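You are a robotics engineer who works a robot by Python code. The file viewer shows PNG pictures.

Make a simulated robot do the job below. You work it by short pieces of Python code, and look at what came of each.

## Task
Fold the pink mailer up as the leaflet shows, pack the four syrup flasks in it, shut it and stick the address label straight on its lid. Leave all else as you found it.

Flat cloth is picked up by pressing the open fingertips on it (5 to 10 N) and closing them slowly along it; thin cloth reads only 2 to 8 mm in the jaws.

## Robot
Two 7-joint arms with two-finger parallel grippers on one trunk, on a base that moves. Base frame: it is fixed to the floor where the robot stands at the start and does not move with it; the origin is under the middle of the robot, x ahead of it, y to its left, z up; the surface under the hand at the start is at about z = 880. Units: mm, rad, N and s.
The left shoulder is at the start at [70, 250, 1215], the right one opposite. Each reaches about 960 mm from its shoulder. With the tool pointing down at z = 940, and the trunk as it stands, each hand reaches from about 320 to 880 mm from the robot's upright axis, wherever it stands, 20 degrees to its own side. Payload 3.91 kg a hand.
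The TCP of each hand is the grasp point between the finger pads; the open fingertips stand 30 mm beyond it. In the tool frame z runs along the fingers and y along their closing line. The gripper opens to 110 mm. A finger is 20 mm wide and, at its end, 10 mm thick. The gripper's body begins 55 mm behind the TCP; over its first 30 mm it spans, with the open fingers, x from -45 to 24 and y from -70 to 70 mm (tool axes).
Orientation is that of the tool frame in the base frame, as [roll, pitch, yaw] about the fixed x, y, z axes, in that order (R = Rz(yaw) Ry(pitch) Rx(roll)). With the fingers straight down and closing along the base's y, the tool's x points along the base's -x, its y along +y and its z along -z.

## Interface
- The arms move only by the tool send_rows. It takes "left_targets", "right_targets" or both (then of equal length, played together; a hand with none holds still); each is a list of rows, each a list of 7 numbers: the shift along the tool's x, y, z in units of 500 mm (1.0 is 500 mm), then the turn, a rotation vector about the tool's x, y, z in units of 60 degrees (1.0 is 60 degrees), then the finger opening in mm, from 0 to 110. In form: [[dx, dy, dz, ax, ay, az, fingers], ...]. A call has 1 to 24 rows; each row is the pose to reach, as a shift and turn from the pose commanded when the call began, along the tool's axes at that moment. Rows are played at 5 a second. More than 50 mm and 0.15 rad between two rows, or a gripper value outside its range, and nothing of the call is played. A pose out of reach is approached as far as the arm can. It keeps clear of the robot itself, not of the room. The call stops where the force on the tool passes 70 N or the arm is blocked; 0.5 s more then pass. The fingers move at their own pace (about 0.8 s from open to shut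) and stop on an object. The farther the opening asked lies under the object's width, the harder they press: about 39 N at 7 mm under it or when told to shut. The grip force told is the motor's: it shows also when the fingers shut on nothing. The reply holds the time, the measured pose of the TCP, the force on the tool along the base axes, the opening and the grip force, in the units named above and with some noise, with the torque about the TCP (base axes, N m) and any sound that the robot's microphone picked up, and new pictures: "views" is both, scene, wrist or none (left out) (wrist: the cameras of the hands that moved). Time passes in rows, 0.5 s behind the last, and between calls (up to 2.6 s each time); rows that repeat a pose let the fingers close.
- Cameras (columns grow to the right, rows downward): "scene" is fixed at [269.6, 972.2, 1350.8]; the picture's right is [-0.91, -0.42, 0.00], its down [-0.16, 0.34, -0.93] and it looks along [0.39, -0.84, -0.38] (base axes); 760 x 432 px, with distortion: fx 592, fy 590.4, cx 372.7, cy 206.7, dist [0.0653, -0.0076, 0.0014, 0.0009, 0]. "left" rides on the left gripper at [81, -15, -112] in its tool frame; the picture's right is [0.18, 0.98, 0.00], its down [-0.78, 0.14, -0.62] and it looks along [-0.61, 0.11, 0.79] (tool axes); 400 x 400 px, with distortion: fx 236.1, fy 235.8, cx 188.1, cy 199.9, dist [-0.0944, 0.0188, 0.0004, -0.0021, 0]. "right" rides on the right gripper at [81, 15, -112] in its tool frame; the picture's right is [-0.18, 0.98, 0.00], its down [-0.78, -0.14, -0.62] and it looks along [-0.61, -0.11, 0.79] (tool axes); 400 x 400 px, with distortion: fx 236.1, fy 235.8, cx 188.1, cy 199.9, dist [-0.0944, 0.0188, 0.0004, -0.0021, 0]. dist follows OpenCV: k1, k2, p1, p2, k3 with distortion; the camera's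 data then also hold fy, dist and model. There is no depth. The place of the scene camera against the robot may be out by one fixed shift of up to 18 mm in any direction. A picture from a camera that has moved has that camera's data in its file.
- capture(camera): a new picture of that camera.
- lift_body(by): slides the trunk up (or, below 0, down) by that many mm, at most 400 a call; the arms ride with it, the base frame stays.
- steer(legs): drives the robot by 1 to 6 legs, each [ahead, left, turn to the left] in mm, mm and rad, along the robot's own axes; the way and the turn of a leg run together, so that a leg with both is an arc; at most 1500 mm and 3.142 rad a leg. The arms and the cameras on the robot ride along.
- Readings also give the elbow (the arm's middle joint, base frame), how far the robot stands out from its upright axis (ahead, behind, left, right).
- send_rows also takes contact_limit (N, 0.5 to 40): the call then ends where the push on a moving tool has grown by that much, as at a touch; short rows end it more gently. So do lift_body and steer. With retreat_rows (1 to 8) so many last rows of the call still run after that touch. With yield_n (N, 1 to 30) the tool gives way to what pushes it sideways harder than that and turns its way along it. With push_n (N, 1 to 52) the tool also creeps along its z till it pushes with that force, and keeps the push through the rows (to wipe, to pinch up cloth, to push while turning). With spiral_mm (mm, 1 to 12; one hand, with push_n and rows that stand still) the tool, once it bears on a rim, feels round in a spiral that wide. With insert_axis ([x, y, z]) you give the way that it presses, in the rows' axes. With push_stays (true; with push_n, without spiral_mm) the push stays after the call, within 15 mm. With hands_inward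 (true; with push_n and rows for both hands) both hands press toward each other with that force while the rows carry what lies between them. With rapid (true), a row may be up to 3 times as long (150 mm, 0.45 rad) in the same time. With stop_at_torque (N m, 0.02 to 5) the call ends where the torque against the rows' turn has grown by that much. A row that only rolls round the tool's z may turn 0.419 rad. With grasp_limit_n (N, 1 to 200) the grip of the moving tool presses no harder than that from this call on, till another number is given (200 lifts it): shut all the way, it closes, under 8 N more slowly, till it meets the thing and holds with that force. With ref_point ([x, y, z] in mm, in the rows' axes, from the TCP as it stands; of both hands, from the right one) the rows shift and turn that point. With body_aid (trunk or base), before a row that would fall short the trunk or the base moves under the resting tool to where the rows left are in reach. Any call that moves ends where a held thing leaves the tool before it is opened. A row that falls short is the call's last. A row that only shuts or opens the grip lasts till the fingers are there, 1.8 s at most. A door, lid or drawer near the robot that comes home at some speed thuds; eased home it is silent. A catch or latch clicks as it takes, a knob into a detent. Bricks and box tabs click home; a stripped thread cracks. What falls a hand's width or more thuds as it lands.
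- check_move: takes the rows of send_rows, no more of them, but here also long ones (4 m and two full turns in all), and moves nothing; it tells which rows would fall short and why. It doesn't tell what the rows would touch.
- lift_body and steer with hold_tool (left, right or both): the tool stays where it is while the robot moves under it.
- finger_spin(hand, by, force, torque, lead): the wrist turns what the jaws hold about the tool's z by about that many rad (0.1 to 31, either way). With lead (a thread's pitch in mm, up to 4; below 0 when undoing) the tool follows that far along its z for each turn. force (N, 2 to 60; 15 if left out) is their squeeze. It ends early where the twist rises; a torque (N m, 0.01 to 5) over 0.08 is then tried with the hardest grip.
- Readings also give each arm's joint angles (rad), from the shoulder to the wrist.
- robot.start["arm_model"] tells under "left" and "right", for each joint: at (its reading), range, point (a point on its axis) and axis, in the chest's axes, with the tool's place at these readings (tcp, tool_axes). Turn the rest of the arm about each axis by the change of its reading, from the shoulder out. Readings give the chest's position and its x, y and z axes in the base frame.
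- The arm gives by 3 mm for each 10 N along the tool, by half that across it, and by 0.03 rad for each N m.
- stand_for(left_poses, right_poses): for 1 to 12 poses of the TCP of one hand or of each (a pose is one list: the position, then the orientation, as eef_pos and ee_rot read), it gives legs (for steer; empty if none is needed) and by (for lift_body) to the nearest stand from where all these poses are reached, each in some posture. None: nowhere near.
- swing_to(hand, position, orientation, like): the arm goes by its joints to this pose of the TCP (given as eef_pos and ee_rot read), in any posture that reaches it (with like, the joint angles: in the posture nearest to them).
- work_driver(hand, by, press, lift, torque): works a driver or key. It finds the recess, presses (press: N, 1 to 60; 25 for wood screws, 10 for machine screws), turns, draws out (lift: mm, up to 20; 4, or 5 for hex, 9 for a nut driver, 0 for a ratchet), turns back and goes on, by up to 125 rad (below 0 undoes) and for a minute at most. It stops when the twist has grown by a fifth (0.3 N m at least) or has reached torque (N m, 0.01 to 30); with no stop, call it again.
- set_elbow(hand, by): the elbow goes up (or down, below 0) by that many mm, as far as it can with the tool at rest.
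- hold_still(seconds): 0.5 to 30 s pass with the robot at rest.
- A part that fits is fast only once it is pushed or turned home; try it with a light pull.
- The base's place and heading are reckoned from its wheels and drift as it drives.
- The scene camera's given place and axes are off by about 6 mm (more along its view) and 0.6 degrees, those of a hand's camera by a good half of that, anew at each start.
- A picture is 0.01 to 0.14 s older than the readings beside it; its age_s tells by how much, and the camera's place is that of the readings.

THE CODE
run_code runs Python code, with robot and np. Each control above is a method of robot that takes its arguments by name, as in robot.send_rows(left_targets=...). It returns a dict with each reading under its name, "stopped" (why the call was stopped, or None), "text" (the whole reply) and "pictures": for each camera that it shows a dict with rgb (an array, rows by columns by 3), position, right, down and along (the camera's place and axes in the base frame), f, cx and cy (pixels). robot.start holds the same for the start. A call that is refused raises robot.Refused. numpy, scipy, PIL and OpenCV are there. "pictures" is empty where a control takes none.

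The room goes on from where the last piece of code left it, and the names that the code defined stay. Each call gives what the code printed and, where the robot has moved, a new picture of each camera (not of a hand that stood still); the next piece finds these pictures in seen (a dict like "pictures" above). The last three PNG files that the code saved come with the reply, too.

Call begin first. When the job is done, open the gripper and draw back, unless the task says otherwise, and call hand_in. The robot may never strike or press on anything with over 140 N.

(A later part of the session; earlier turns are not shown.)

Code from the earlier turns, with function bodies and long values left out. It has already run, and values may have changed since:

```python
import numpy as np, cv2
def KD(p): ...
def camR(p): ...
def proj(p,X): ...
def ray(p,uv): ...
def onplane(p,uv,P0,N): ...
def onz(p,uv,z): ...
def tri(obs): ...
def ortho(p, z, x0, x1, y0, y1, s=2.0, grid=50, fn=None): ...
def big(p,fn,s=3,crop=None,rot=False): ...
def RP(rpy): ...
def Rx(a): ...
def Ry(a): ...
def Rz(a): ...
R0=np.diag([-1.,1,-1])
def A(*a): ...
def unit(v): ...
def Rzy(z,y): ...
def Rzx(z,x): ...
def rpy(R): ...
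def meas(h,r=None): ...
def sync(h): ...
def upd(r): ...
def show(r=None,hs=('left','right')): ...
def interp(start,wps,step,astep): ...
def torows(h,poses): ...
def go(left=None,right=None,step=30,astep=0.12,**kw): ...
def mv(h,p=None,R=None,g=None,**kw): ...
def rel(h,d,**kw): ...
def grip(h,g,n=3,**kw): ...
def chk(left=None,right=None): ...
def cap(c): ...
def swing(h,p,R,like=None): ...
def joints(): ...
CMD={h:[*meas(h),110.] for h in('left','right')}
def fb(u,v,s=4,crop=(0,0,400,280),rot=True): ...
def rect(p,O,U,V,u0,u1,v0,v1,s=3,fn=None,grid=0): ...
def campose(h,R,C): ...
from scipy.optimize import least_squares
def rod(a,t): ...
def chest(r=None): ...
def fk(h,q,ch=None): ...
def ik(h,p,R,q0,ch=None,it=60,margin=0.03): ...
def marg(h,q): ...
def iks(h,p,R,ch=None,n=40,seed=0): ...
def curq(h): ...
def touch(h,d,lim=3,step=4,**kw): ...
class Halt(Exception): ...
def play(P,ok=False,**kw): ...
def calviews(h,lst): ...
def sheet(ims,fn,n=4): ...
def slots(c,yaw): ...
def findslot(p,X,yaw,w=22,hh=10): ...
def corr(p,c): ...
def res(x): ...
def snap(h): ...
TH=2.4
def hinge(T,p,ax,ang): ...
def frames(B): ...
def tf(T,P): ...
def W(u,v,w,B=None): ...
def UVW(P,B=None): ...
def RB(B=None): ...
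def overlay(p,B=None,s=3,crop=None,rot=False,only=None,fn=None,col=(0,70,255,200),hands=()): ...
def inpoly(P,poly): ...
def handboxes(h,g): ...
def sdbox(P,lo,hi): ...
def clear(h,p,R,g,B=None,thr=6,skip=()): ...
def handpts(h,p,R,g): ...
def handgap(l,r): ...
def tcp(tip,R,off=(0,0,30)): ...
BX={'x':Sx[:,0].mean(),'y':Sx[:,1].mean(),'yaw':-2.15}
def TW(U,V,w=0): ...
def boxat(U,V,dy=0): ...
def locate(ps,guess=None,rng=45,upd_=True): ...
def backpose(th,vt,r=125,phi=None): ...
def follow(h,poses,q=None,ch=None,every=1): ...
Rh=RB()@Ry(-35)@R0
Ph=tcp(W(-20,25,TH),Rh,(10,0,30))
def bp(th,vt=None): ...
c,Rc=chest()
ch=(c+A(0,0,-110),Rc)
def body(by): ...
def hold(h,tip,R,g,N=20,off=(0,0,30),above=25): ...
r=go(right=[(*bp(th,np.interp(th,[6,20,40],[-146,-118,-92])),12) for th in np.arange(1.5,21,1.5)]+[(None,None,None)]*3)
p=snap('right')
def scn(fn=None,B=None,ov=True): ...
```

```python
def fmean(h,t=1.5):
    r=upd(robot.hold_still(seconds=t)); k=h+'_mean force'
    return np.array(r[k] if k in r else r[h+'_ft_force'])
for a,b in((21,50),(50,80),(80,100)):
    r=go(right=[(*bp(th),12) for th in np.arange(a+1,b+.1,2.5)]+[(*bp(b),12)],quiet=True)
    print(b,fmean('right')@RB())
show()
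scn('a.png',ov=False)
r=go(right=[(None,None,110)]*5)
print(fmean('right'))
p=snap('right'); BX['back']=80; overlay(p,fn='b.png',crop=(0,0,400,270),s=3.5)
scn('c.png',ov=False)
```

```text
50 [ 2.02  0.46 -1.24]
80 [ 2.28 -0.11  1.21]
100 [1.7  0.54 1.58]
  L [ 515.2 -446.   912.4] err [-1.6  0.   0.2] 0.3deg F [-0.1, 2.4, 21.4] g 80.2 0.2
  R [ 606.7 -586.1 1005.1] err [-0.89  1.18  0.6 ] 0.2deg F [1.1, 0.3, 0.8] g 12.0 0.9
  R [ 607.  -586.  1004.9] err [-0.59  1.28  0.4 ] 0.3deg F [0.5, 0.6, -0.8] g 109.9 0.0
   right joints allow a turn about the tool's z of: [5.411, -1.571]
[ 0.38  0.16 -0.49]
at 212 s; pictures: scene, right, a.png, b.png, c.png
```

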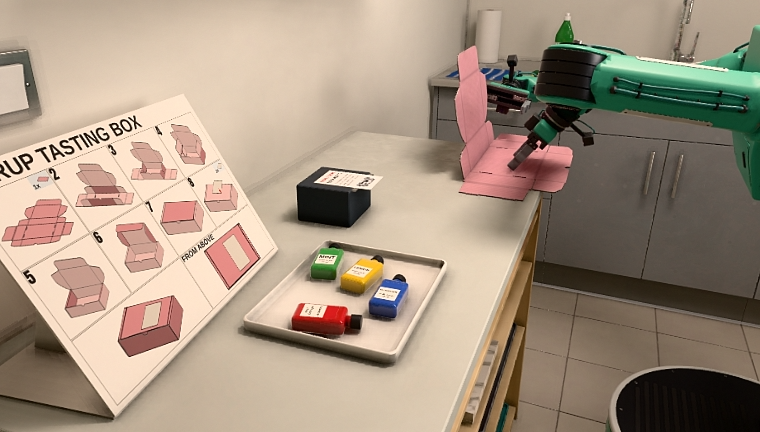

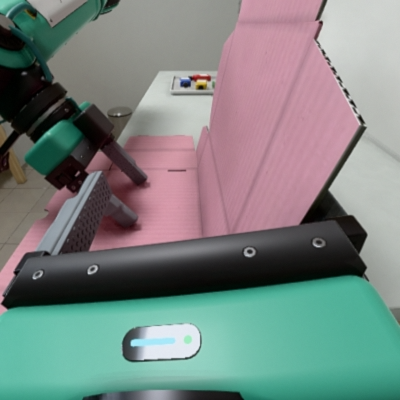

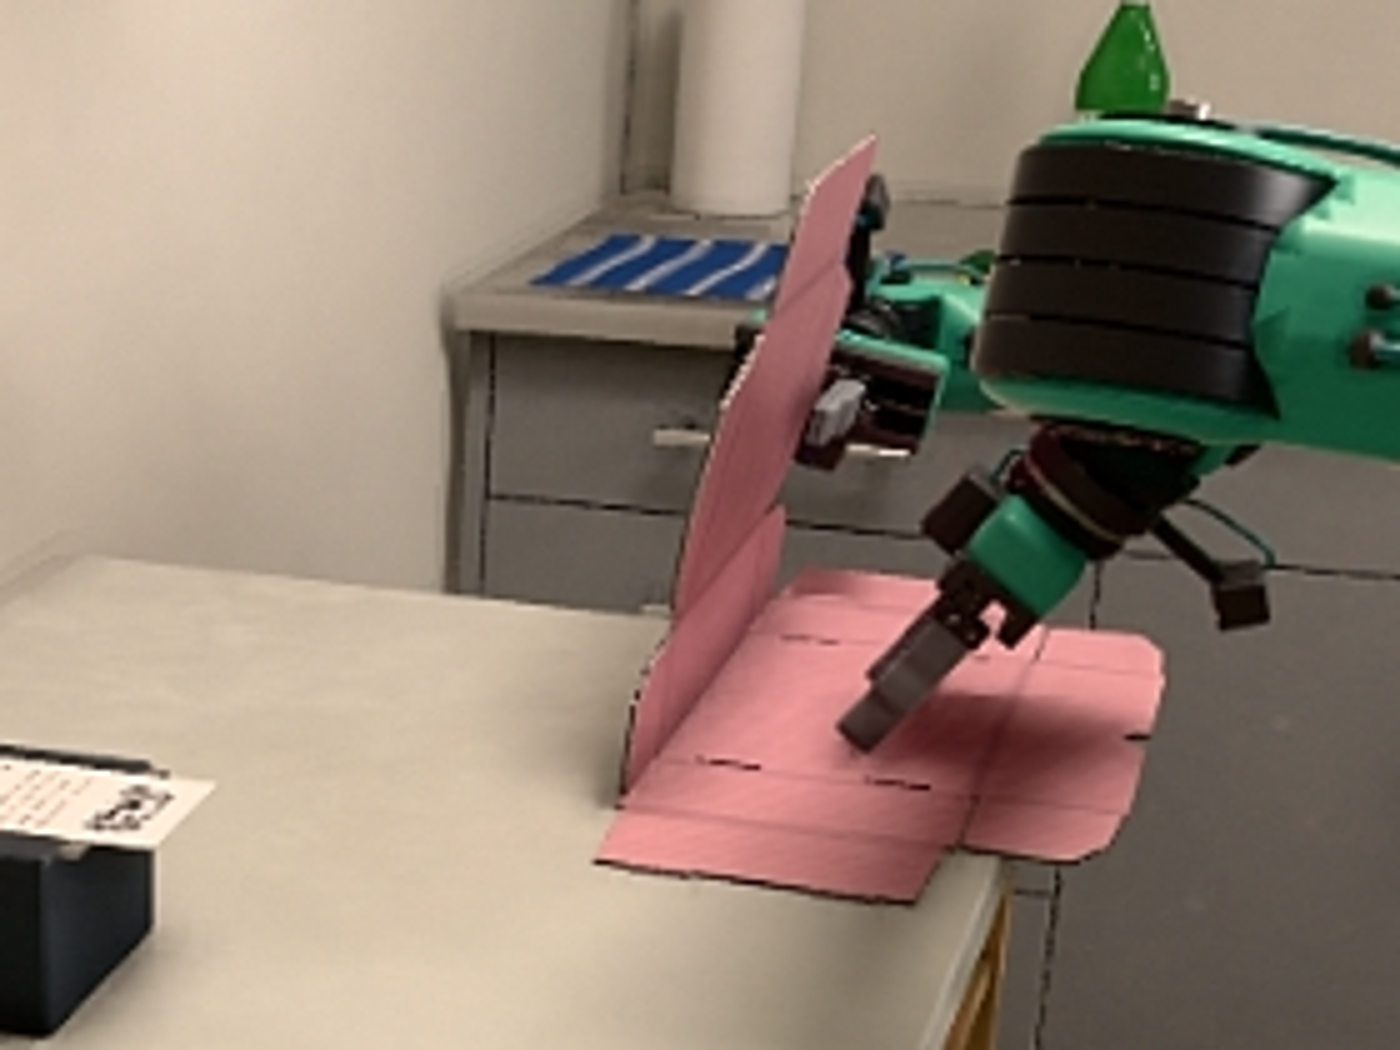

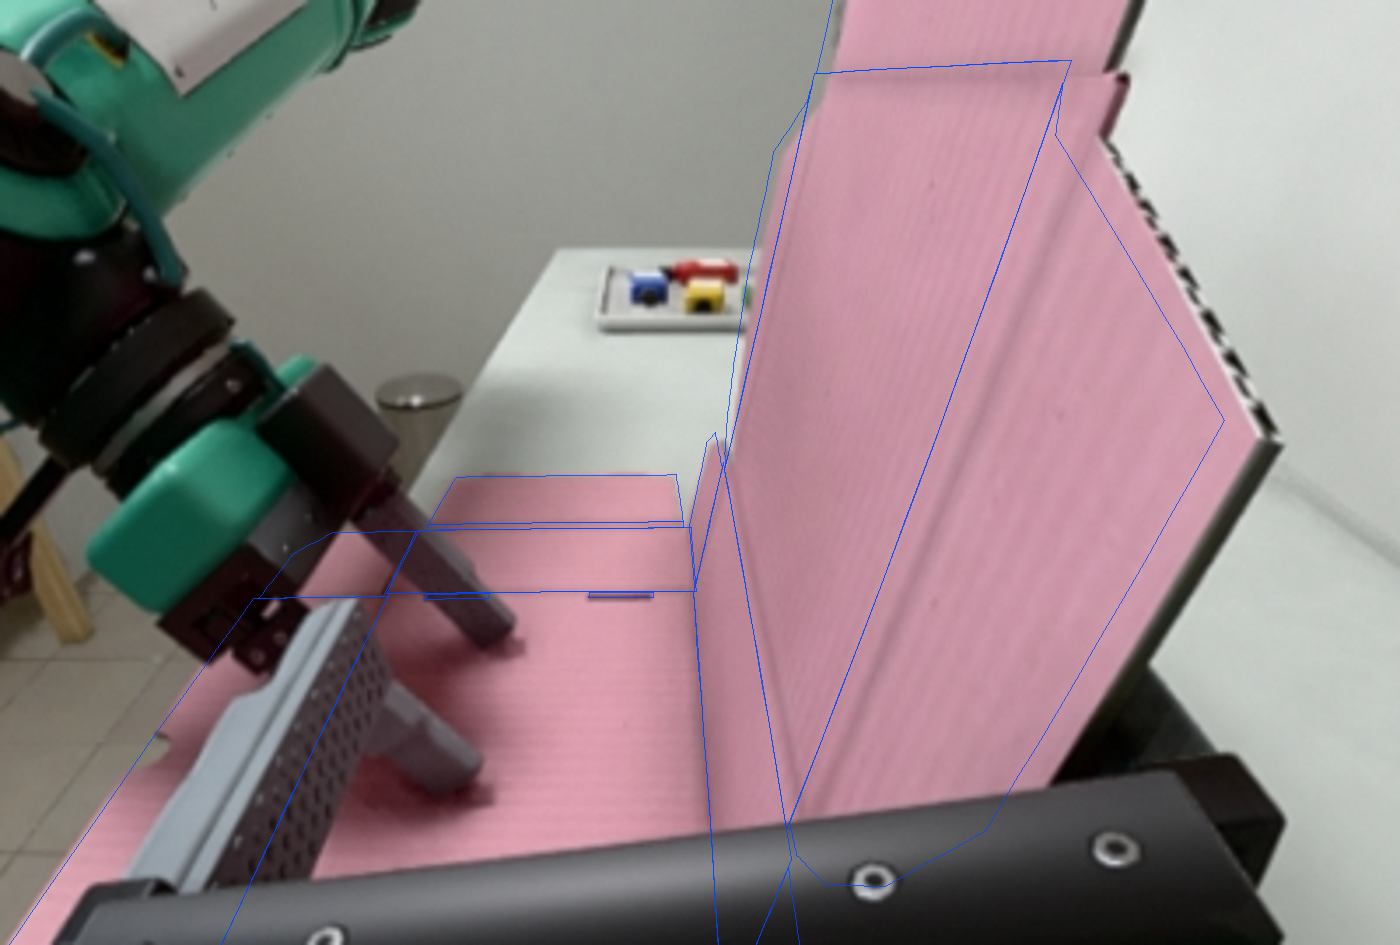

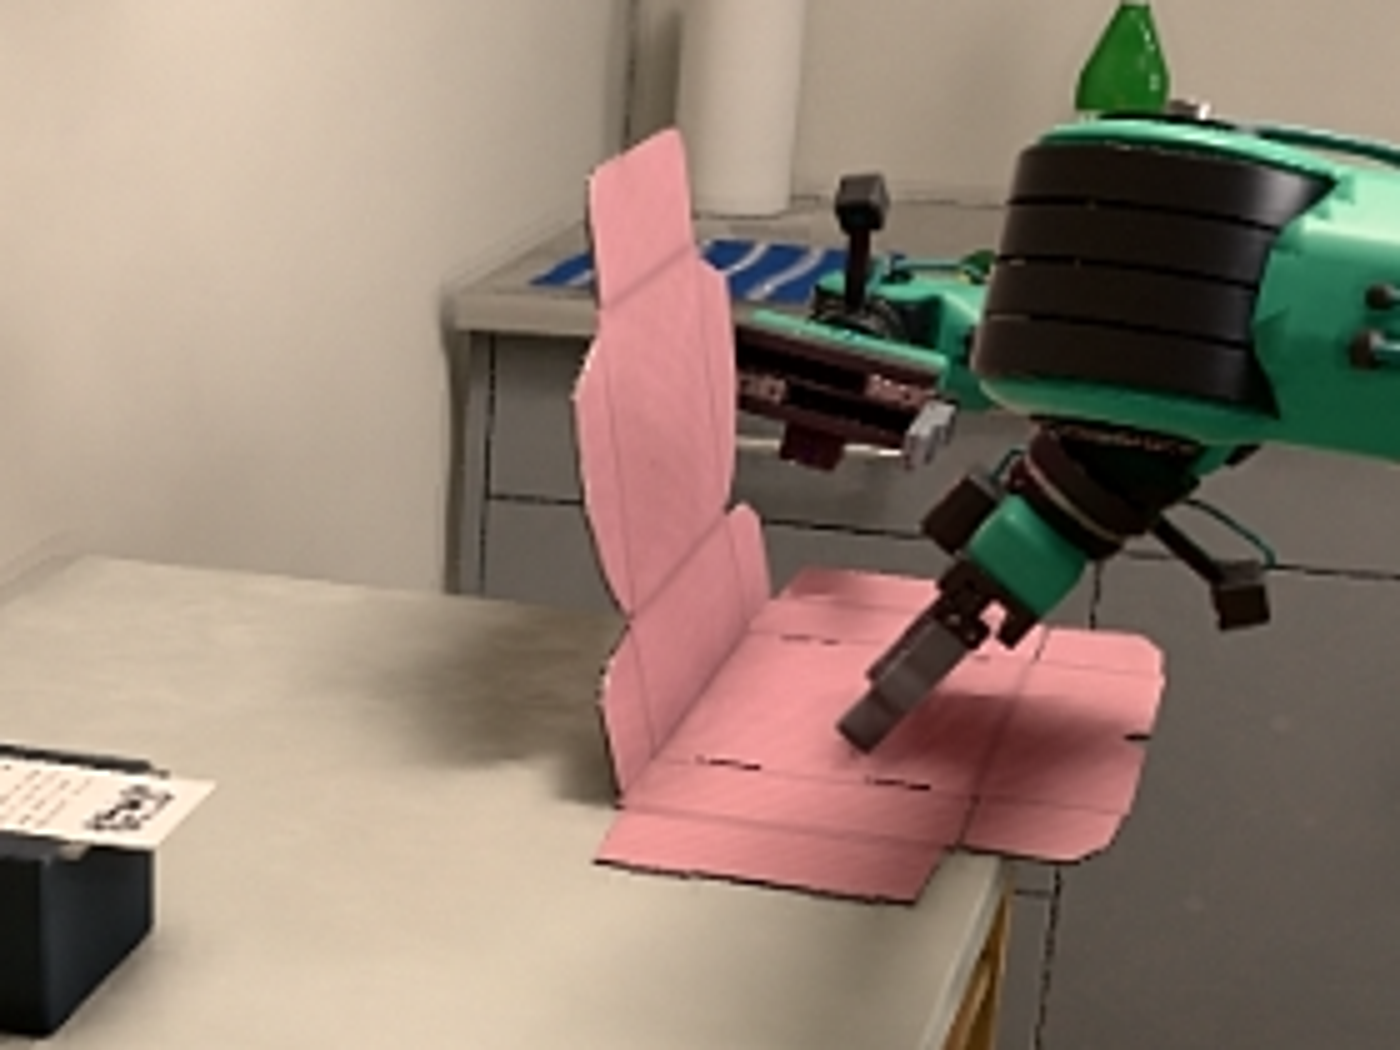

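```python
def fit(obs,keys,B=None,upd_=True):
    B=dict(B or BX)
    def f(x):
        b=dict(B,**dict(zip(keys,x))); F=frames(b)
        return np.concatenate([proj(p,tf(F[k],[c]))[0]-A(*px) for p,k,c,px in obs])
    s=least_squares(f,[B.get(k,0) for k in keys]); print({k:round(float(v),1) for k,v in zip(keys,s.x)},'res',s.fun)
    if upd_: BX.update({k:float(v) for k,v in zip(keys,s.x)})
def px(u,v,s=3.5,crop=(0,0,400,270),rot=False):
    if rot: u=(crop[2]-crop[0])*s-u; v=(crop[3]-crop[1])*s-v
    return (crop[0]+u/s-0.5,crop[1]+v/s-0.5)
fit([(p,'lid',(288.7,-104.5),px(1122,76)),(p,'wingR',(261,-165.5),px(1270,440))],['back'])
go(right=[(*bp(88),110)],step=10)
p=snap('right'); overlay(p,fn='a.png',crop=(0,0,400,270),s=3.5)
```

```text
{'back': 78.2} res [-1.78 -0.49  2.1  -1.56]
  R [ 632.5 -584.9 1004.7] err [-1.11  0.8  -1.62] 0.2deg F [0.9, -0.4, -0.4] g 109.9 0.1
   right joints allow a turn about the tool's z of: [5.061, -1.745]
at 214 s; pictures: scene, right, a.png
```

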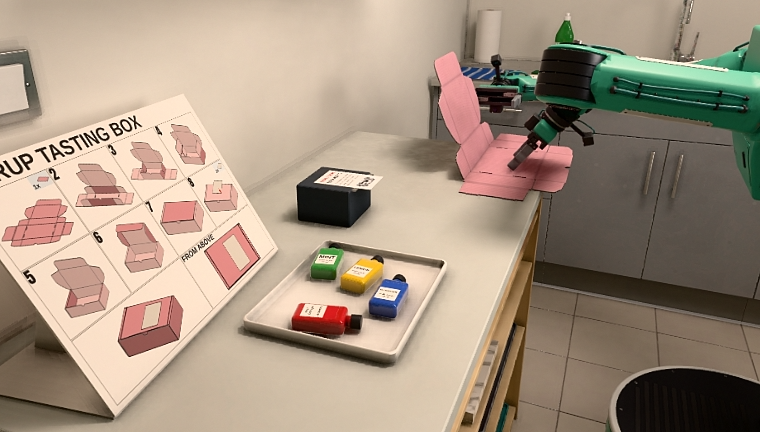

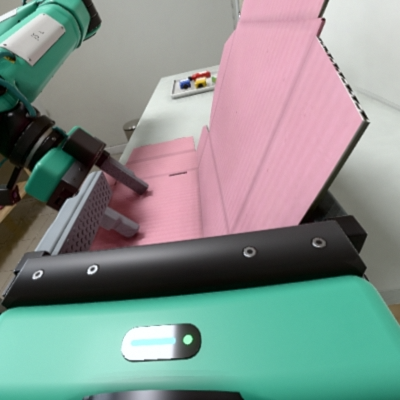

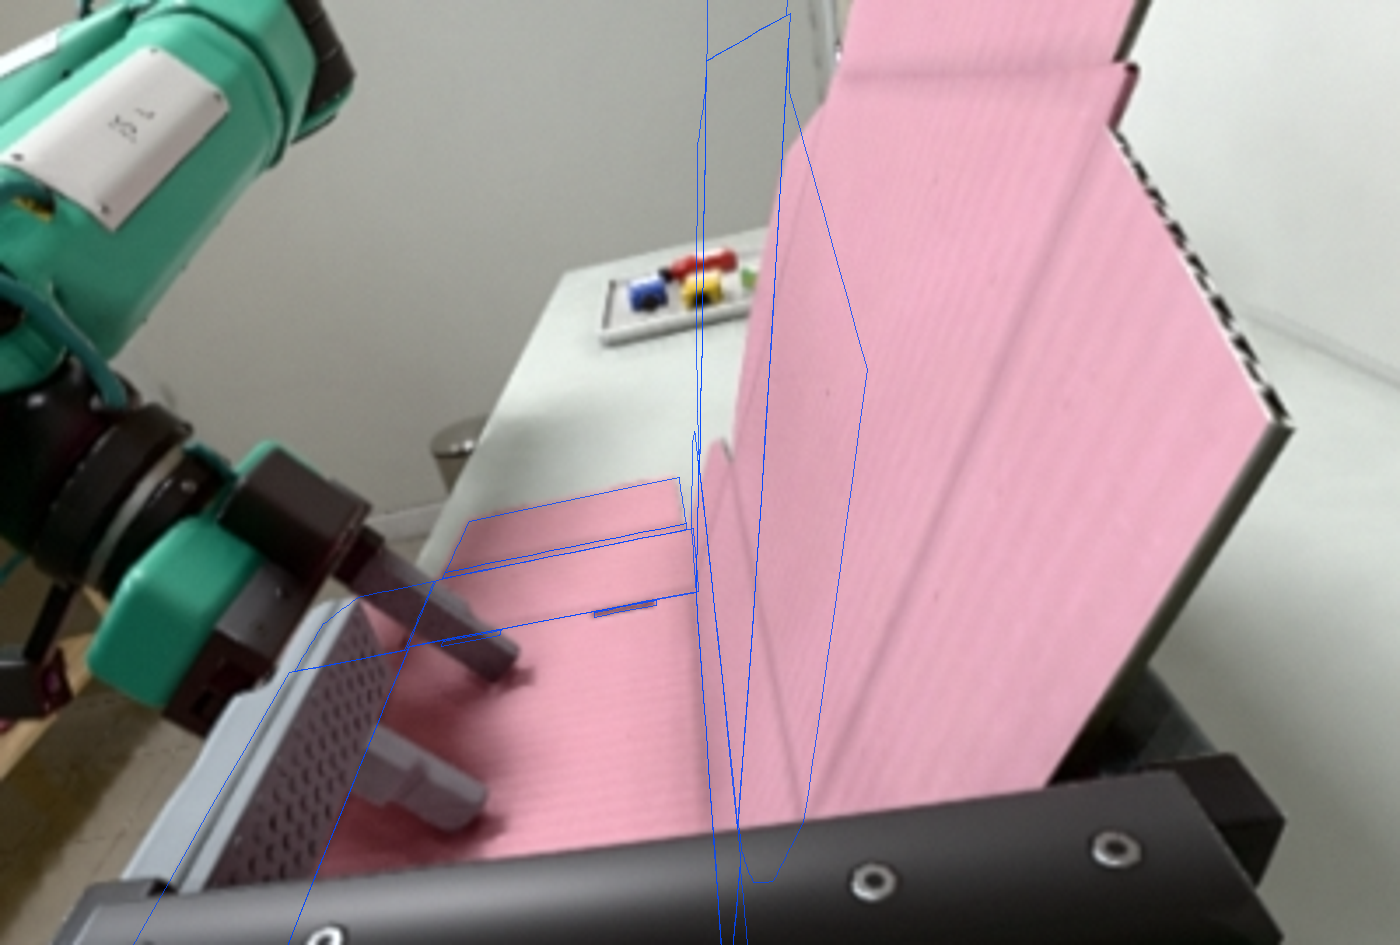

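```python
ims=[]
for th in(76,64,52):
    go(right=[(*backpose(th,-92,r=135,phi=np.interp(th,[50,80],[12,0])),110)],step=10,quiet=True)
    p=snap('right'); BX['back']=th-21; ims.append(overlay(p,crop=(0,0,400,270),s=2))
sheet(ims,'a.png',2); scn('b.png',ov=False)
```

```text
at 219 s; pictures: scene, right, a.png, b.png
```

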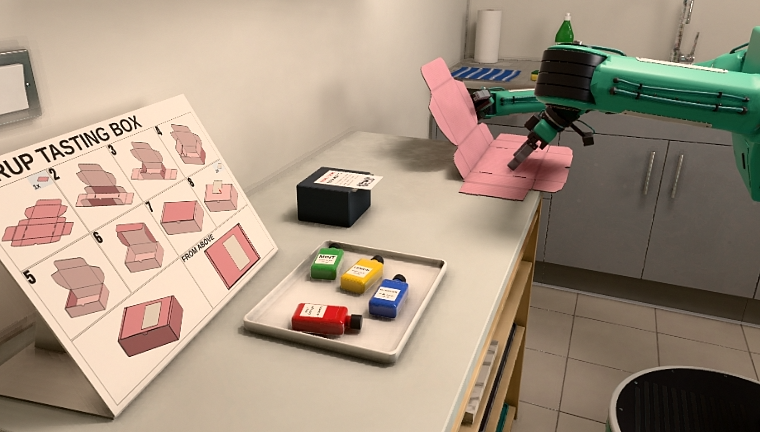

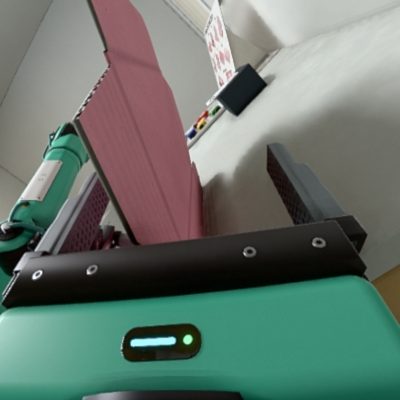

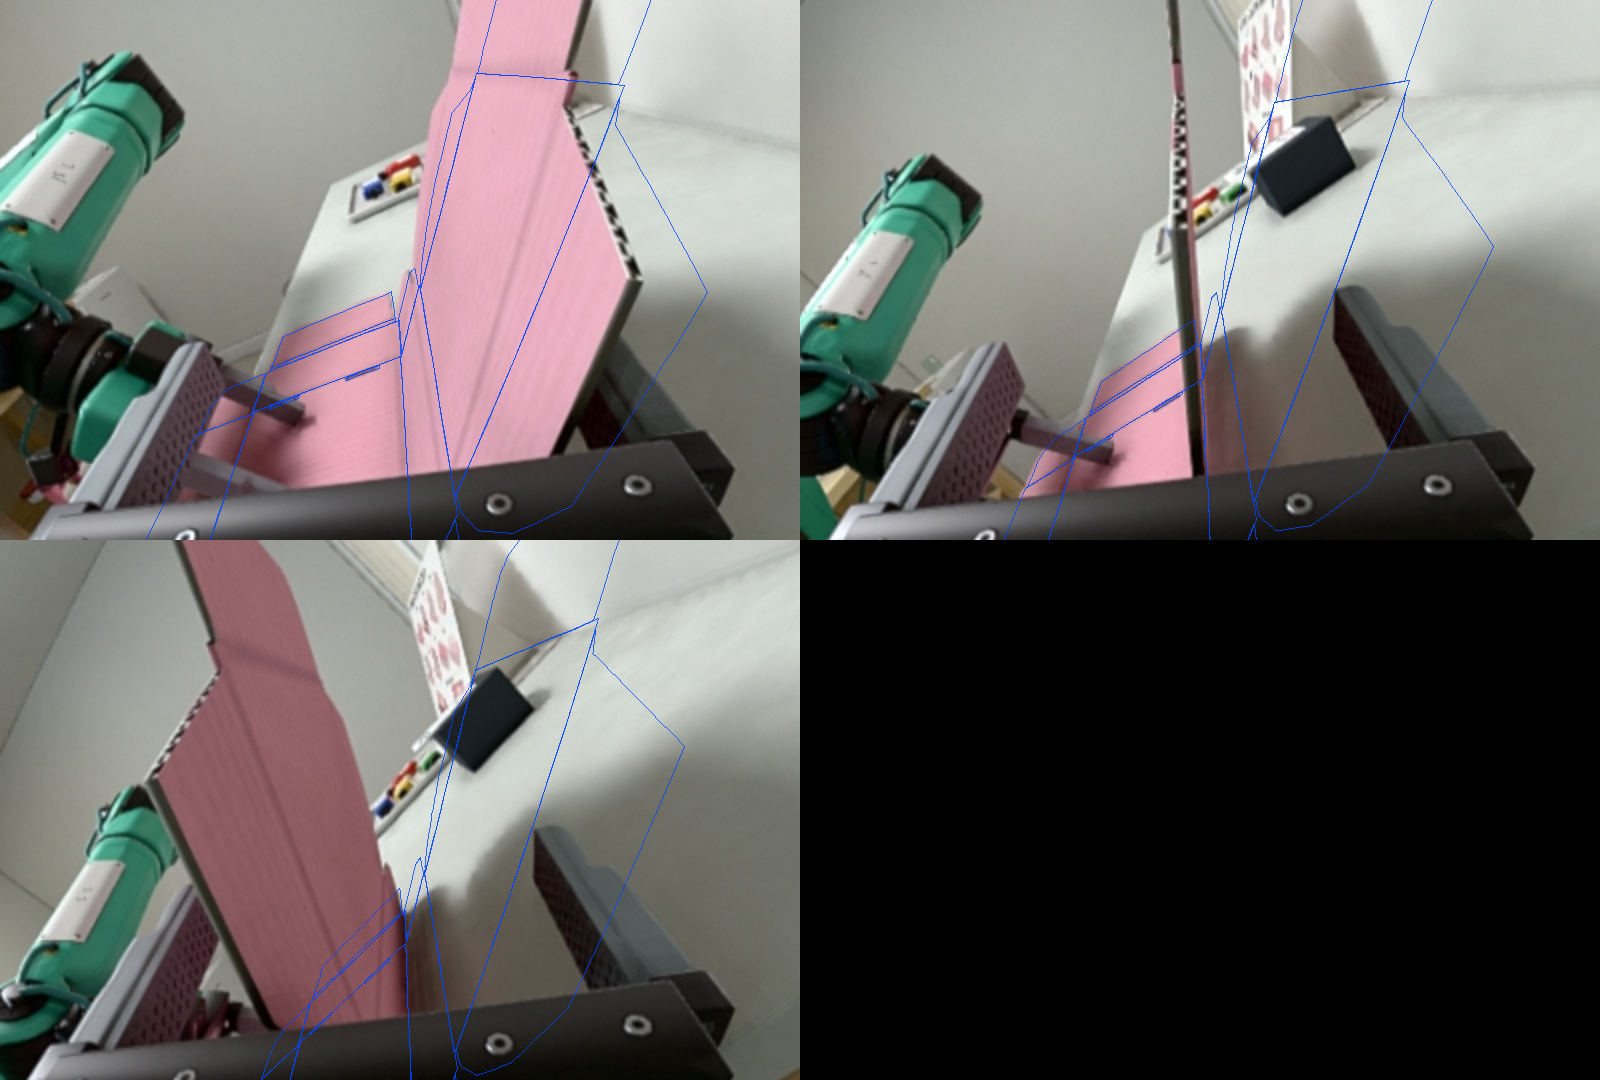

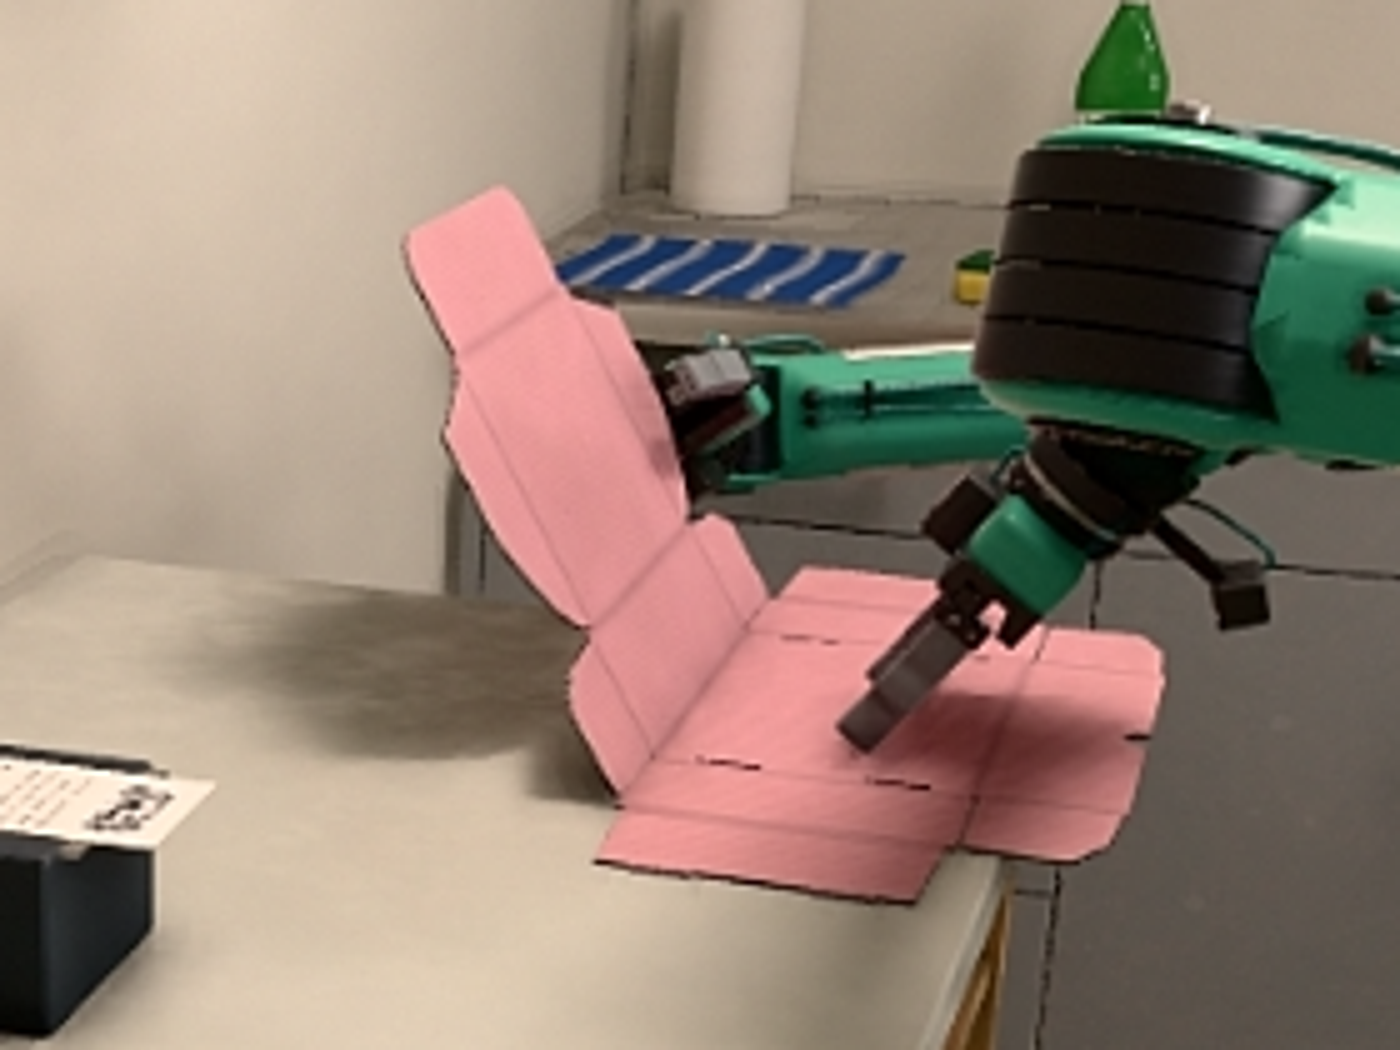

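```python
fit([(p,'lid',(288.7,-104.5),px(211,643-540,2)),(p,'wingR',(261,-165.5),px(152,779-540,2)),(p,'lid',(288.7,104.5),px(327,692-540,2)),(p,'beL',(139,160),px(386,866-540,2))],['back','lid'])
overlay(p,fn='a.png',crop=(0,0,400,270),s=3.5)
for th in(125,130,135,140,145,150):
    B=dict(BX,back=th,lid=0); pr,Rr=bp(th)
    print(th,clear('left',*meas('left'),80,B,thr=20,skip=('base',)),clear('right',pr,Rr,12,B,thr=15,skip=('lid','wingR')),handgap((*meas('left'),80),(pr,Rr,12)))
for tilt,u in((45,-30),(50,-35),(55,-35)):
    Rh2=RB()@Ry(-tilt)@R0; Ph2=tcp(W(u,35,TH),Rh2,(10,0,30))
    for th in(135,140,145,150):
        B=dict(BX,back=th,lid=0); pr,Rr=bp(th)
        print(tilt,th,clear('left',Ph2,Rh2,80,B,thr=20,skip=('base',)),handgap((Ph2,Rh2,80),(pr,Rr,12)))
```

```text
{'back': 66.6, 'lid': -12.0} res [ 2.11 -0.88 -2.33 -1.73 -1.97 -6.48 -4.85 -1.79]
125 [] [] (67, 'tip-')
130 ['lid/mot 8', 'tuck/wrist 11'] [] (63, 'tip-')
135 ['lid/mot -7', 'tuck/wrist -13'] [] (62, 'tip-')
140 ['lid/wrist -14', 'tuck/wrist -36'] [] (61, 'tip-')
145 ['lid/body -20', 'tuck/wrist -27'] ['sideR/body 10', 'stripR/body 10', 'inR/body 10'] (61, 'tip-')
150 ['lid/body -20', 'tuck/wrist -12'] ['sideR/body 0', 'stripR/body -0', 'inR/body -0'] (61, 'tip+')
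45 135 ['lid/mot 17'] (78, 'tip-')
45 140 ['lid/mot -1', 'tuck/wrist 2'] (76, 'tip-')
45 145 ['lid/mot -8', 'tuck/wrist -22', 'wingL/body 12'] (74, 'tip-')
45 150 ['lid/body -17', 'tuck/wrist -34', 'wingL/body 12'] (73, 'tip-')
50 135 [] (84, 'tip-')
50 140 ['lid/mot 13', 'tuck/mot 13'] (80, 'tip-')
50 145 ['lid/mot -5', 'tuck/wrist -2', 'wingL/body 19'] (76, 'tip-')
50 150 ['lid/body -5', 'tuck/wrist -26', 'wingL/body 12'] (74, 'tip-')
55 135 ['TABLE/fin+ 20', 'TABLE/fin- 20'] (86, 'tip-')
55 140 ['TABLE/fin+ 20', 'TABLE/fin- 20'] (82, 'tip-')
55 145 ['lid/mot 6', 'tuck/mot 6', 'TABLE/fin+ 20', 'TABLE/fin- 20'] (77, 'tip-')
55 150 ['lid/mot -11', 'tuck/wrist -9', 'wingL/body 14', 'TABLE/fin+ 20', 'TABLE/fin- 20'] (74, 'tip-')
at 219 s; pictures: a.png
```

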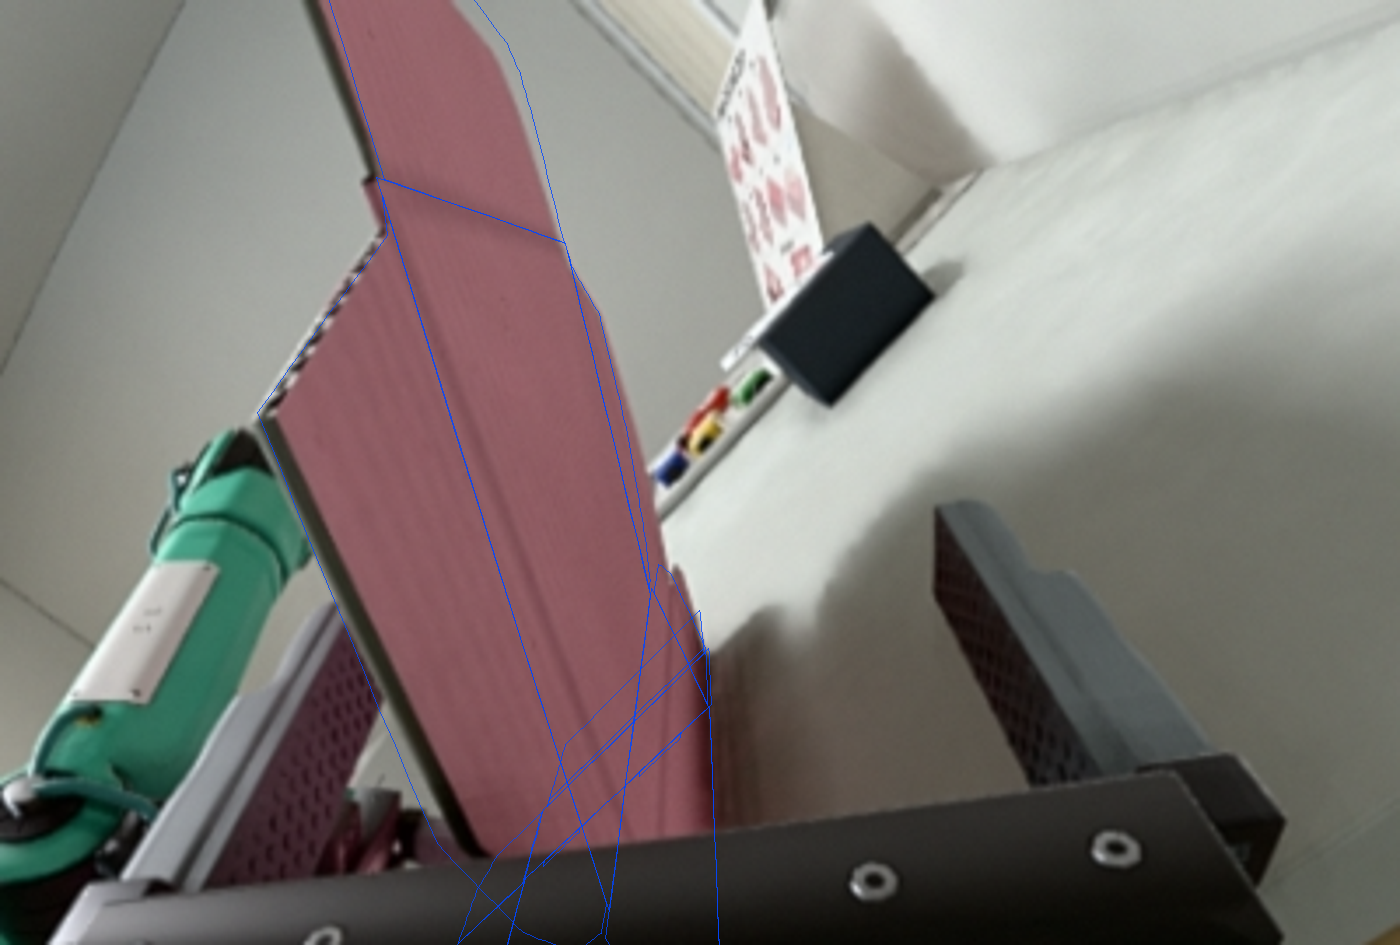

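```python
BX.update(back=56,lid=0)
rel('left',(0,0,20),quiet=True); sync('left')
Rh=RB()@Ry(-50)@R0
r=hold('left',W(-35,35,TH),Rh,80,N=18,off=(10,0,30),above=20)
go(right=[(*bp(60),110)],step=10,quiet=True)
go(right=[(None,None,12)]*4,quiet=True)
r=go(right=[(*bp(th),12) for th in np.arange(62,121,3)],quiet=True)
print(fmean('right')@RB())
r=go(right=[(*bp(th),12) for th in np.arange(121,132.1,2)]+[(*bp(132),12)])
print(fmean('right')@RB()); show()
scn('a.png',ov=False)
p=snap('right'); overlay(p,dict(BX,back=124,lid=14),fn='b.png',crop=(0,0,400,270),s=3.5)
r=go(right=[(*bp(th),12) for th in np.arange(129,94,-3)],quiet=True)
r=go(right=[(*bp(92),110,8),(None,None,None)],quiet=True)
p=snap('right'); BX['back']=90; overlay(p,fn='c.png',crop=(0,0,400,270),s=3.5)
```

```text
L [ 494.9 -437.4  910.2] err [ 1.17 -0.51  6.66] 0.3deg F [-0.6, 0.3, 0.4] g 80.1 0.0
  STOP stopped in row 4 (left hand): the force on the tool changed by as much as was asked; the commanded pose now lies on the row's line, as far along as the tool got
   left joints allow a turn about the tool's z of: [3.142, -2.443] | stopped in row 4 (left hand): the force on the tool changed by as much as was asked; the commanded pose now lies on the row's line, as far along as the tool got
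  L [ 493.3 -436.6  909.8] err [-1.6  0.8 -0.4] 1.3deg F [-0.1, 0.2, 18.0] g 80.1 0.1
   left joints allow a turn about the tool's z of: [2.967, -2.443]
[ 0.88 -0.1   1.28]
  R [ 546.  -589.8  972.3] err [ 0.23  1.23 -1.99] 0.2deg F [0.8, 0.0, 1.1] g 11.9 1.1
   right joints allow a turn about the tool's z of: [6.109, -1.222]
[1.42 0.52 0.45]
  L [ 493.5 -436.4  909.8] err [0.2 0.2 0. ] 0.0deg F [-0.9, -0.2, 17.7] g 80.1 0.1
  R [ 546.2 -589.9  972.7] err [ 0.43  1.13 -1.59] 0.2deg F [0.9, 1.4, -0.2] g 11.8 0.6
at 242 s; pictures: scene, right, left, a.png, b.png, c.png
```

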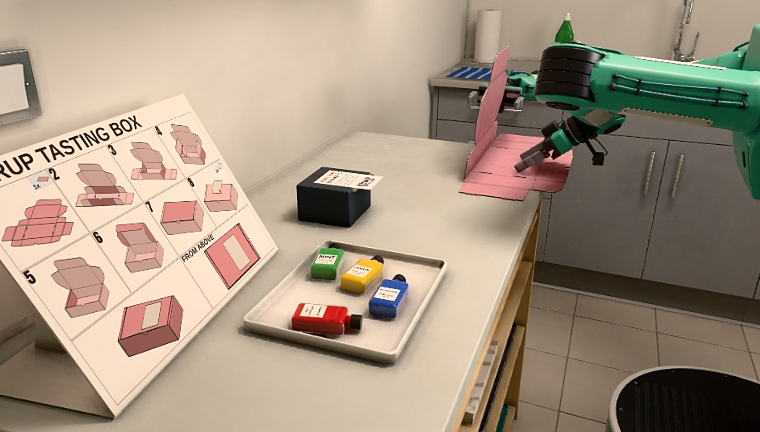

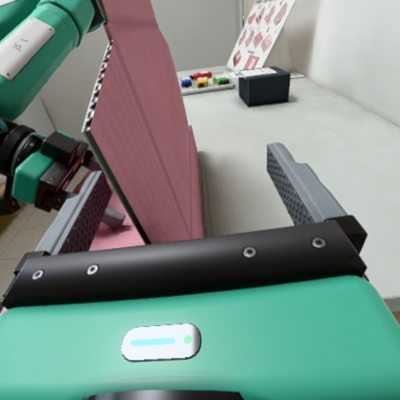

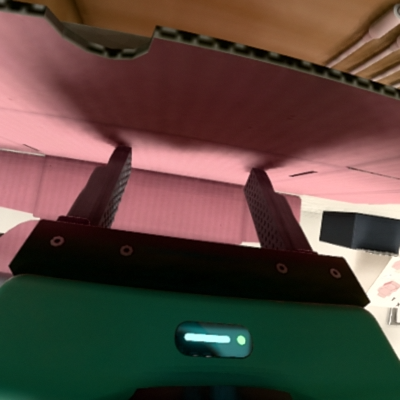

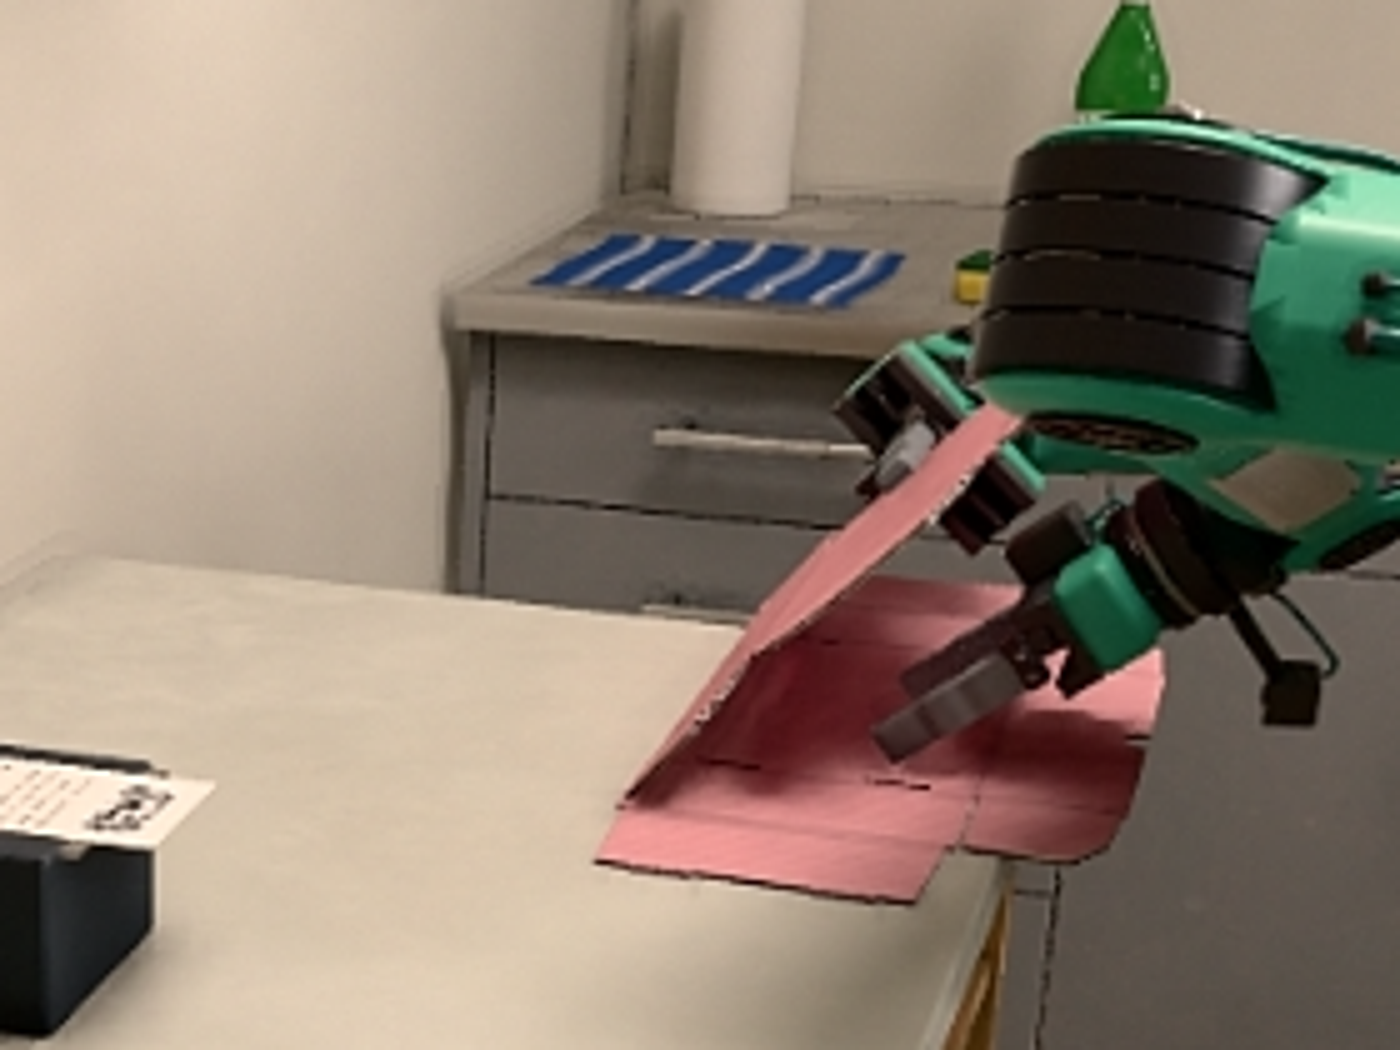

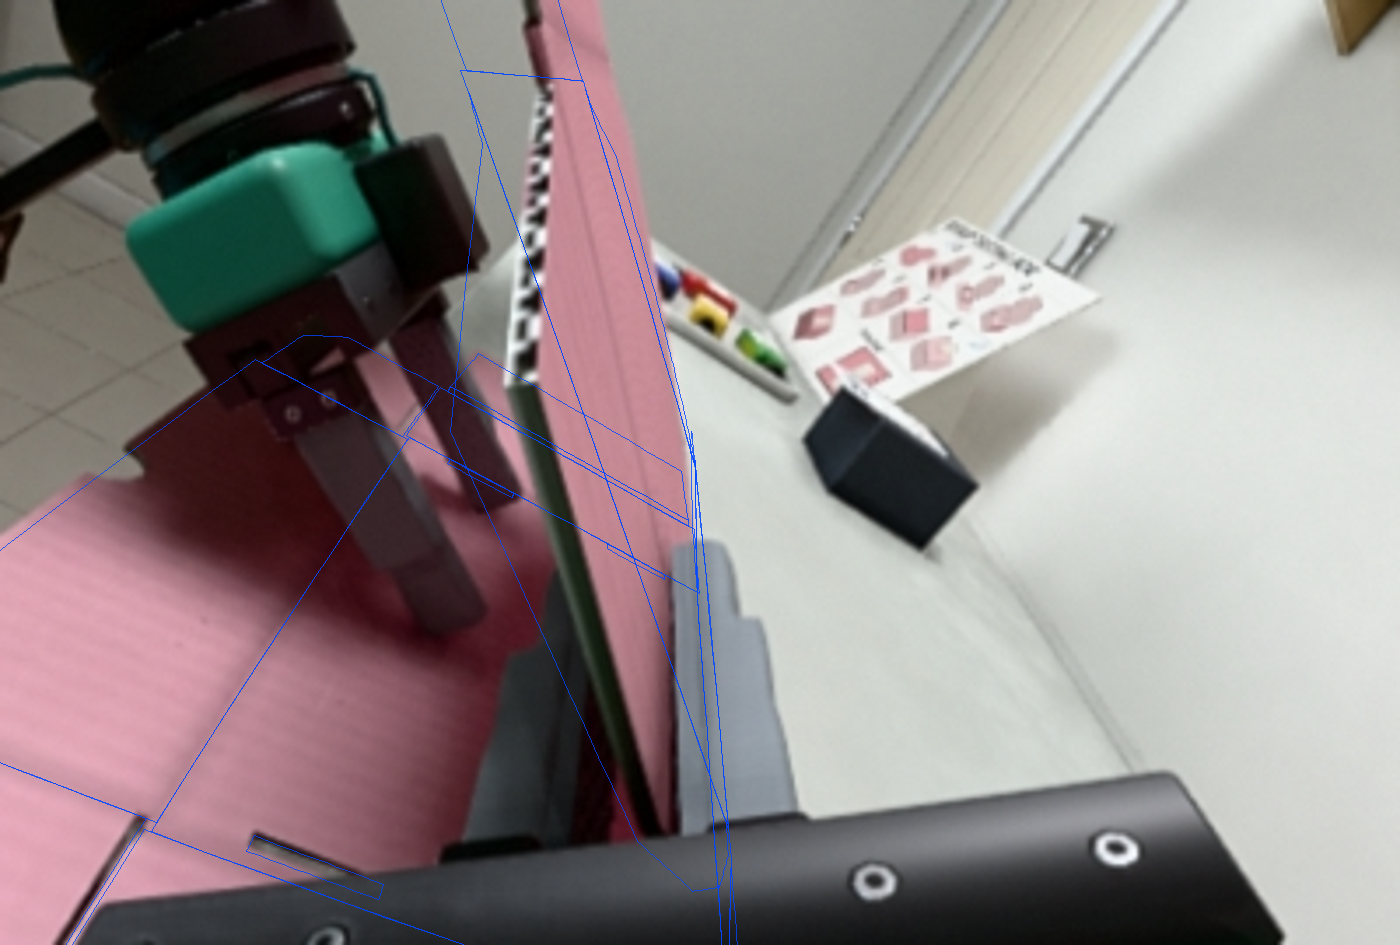

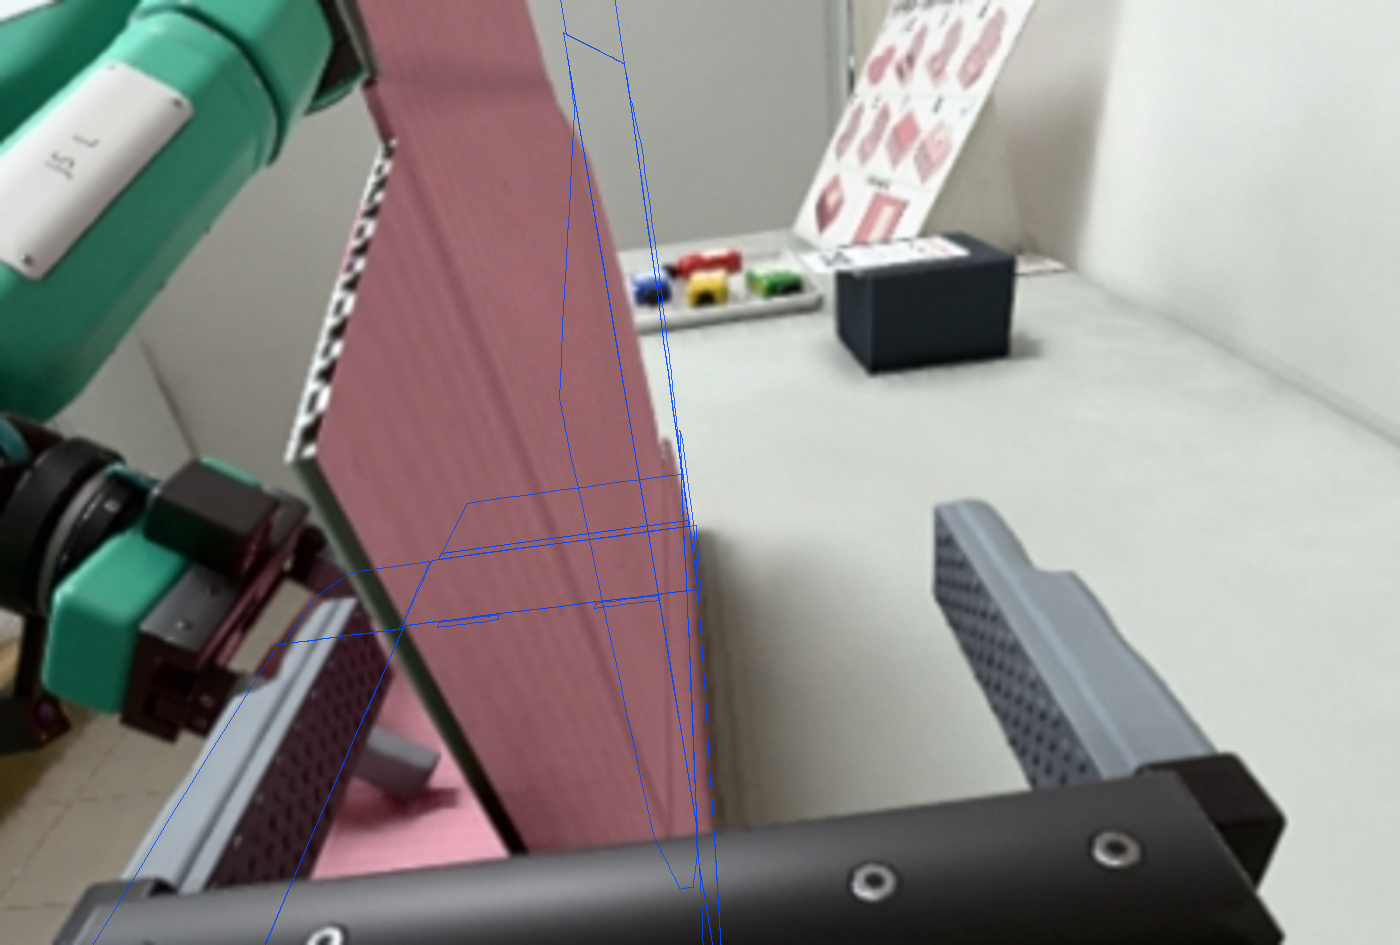

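```python
fit([(p,'lid',(288.7,-104.5),px(368,82)),(p,'wingR',(261,-165.5),px(300,458))],['back'])
upd(robot.hold_still(seconds=15))
p=snap('right'); I1=overlay(p,crop=(0,0,400,270),s=2.5)
go(right=[(*bp(98),12,8)],quiet=True)
go(right=[(*bp(th),12) for th in np.arange(95,65,-3)],quiet=True); print(fmean('right',1)@RB())
go(right=[(*bp(th),12) for th in np.arange(70,93,3)],quiet=True)
go(right=[(*bp(92),110,8),(None,None,None)],quiet=True)
p=snap('right'); I2=overlay(p,crop=(0,0,400,270),s=2.5)
sheet([I1,I2],'a.png',1)
```

```text
{'back': 97.1} res [-0.34  1.33  0.51 -0.5 ]
[0.03 0.02 0.07]
at 267 s; pictures: scene, right, a.png
```

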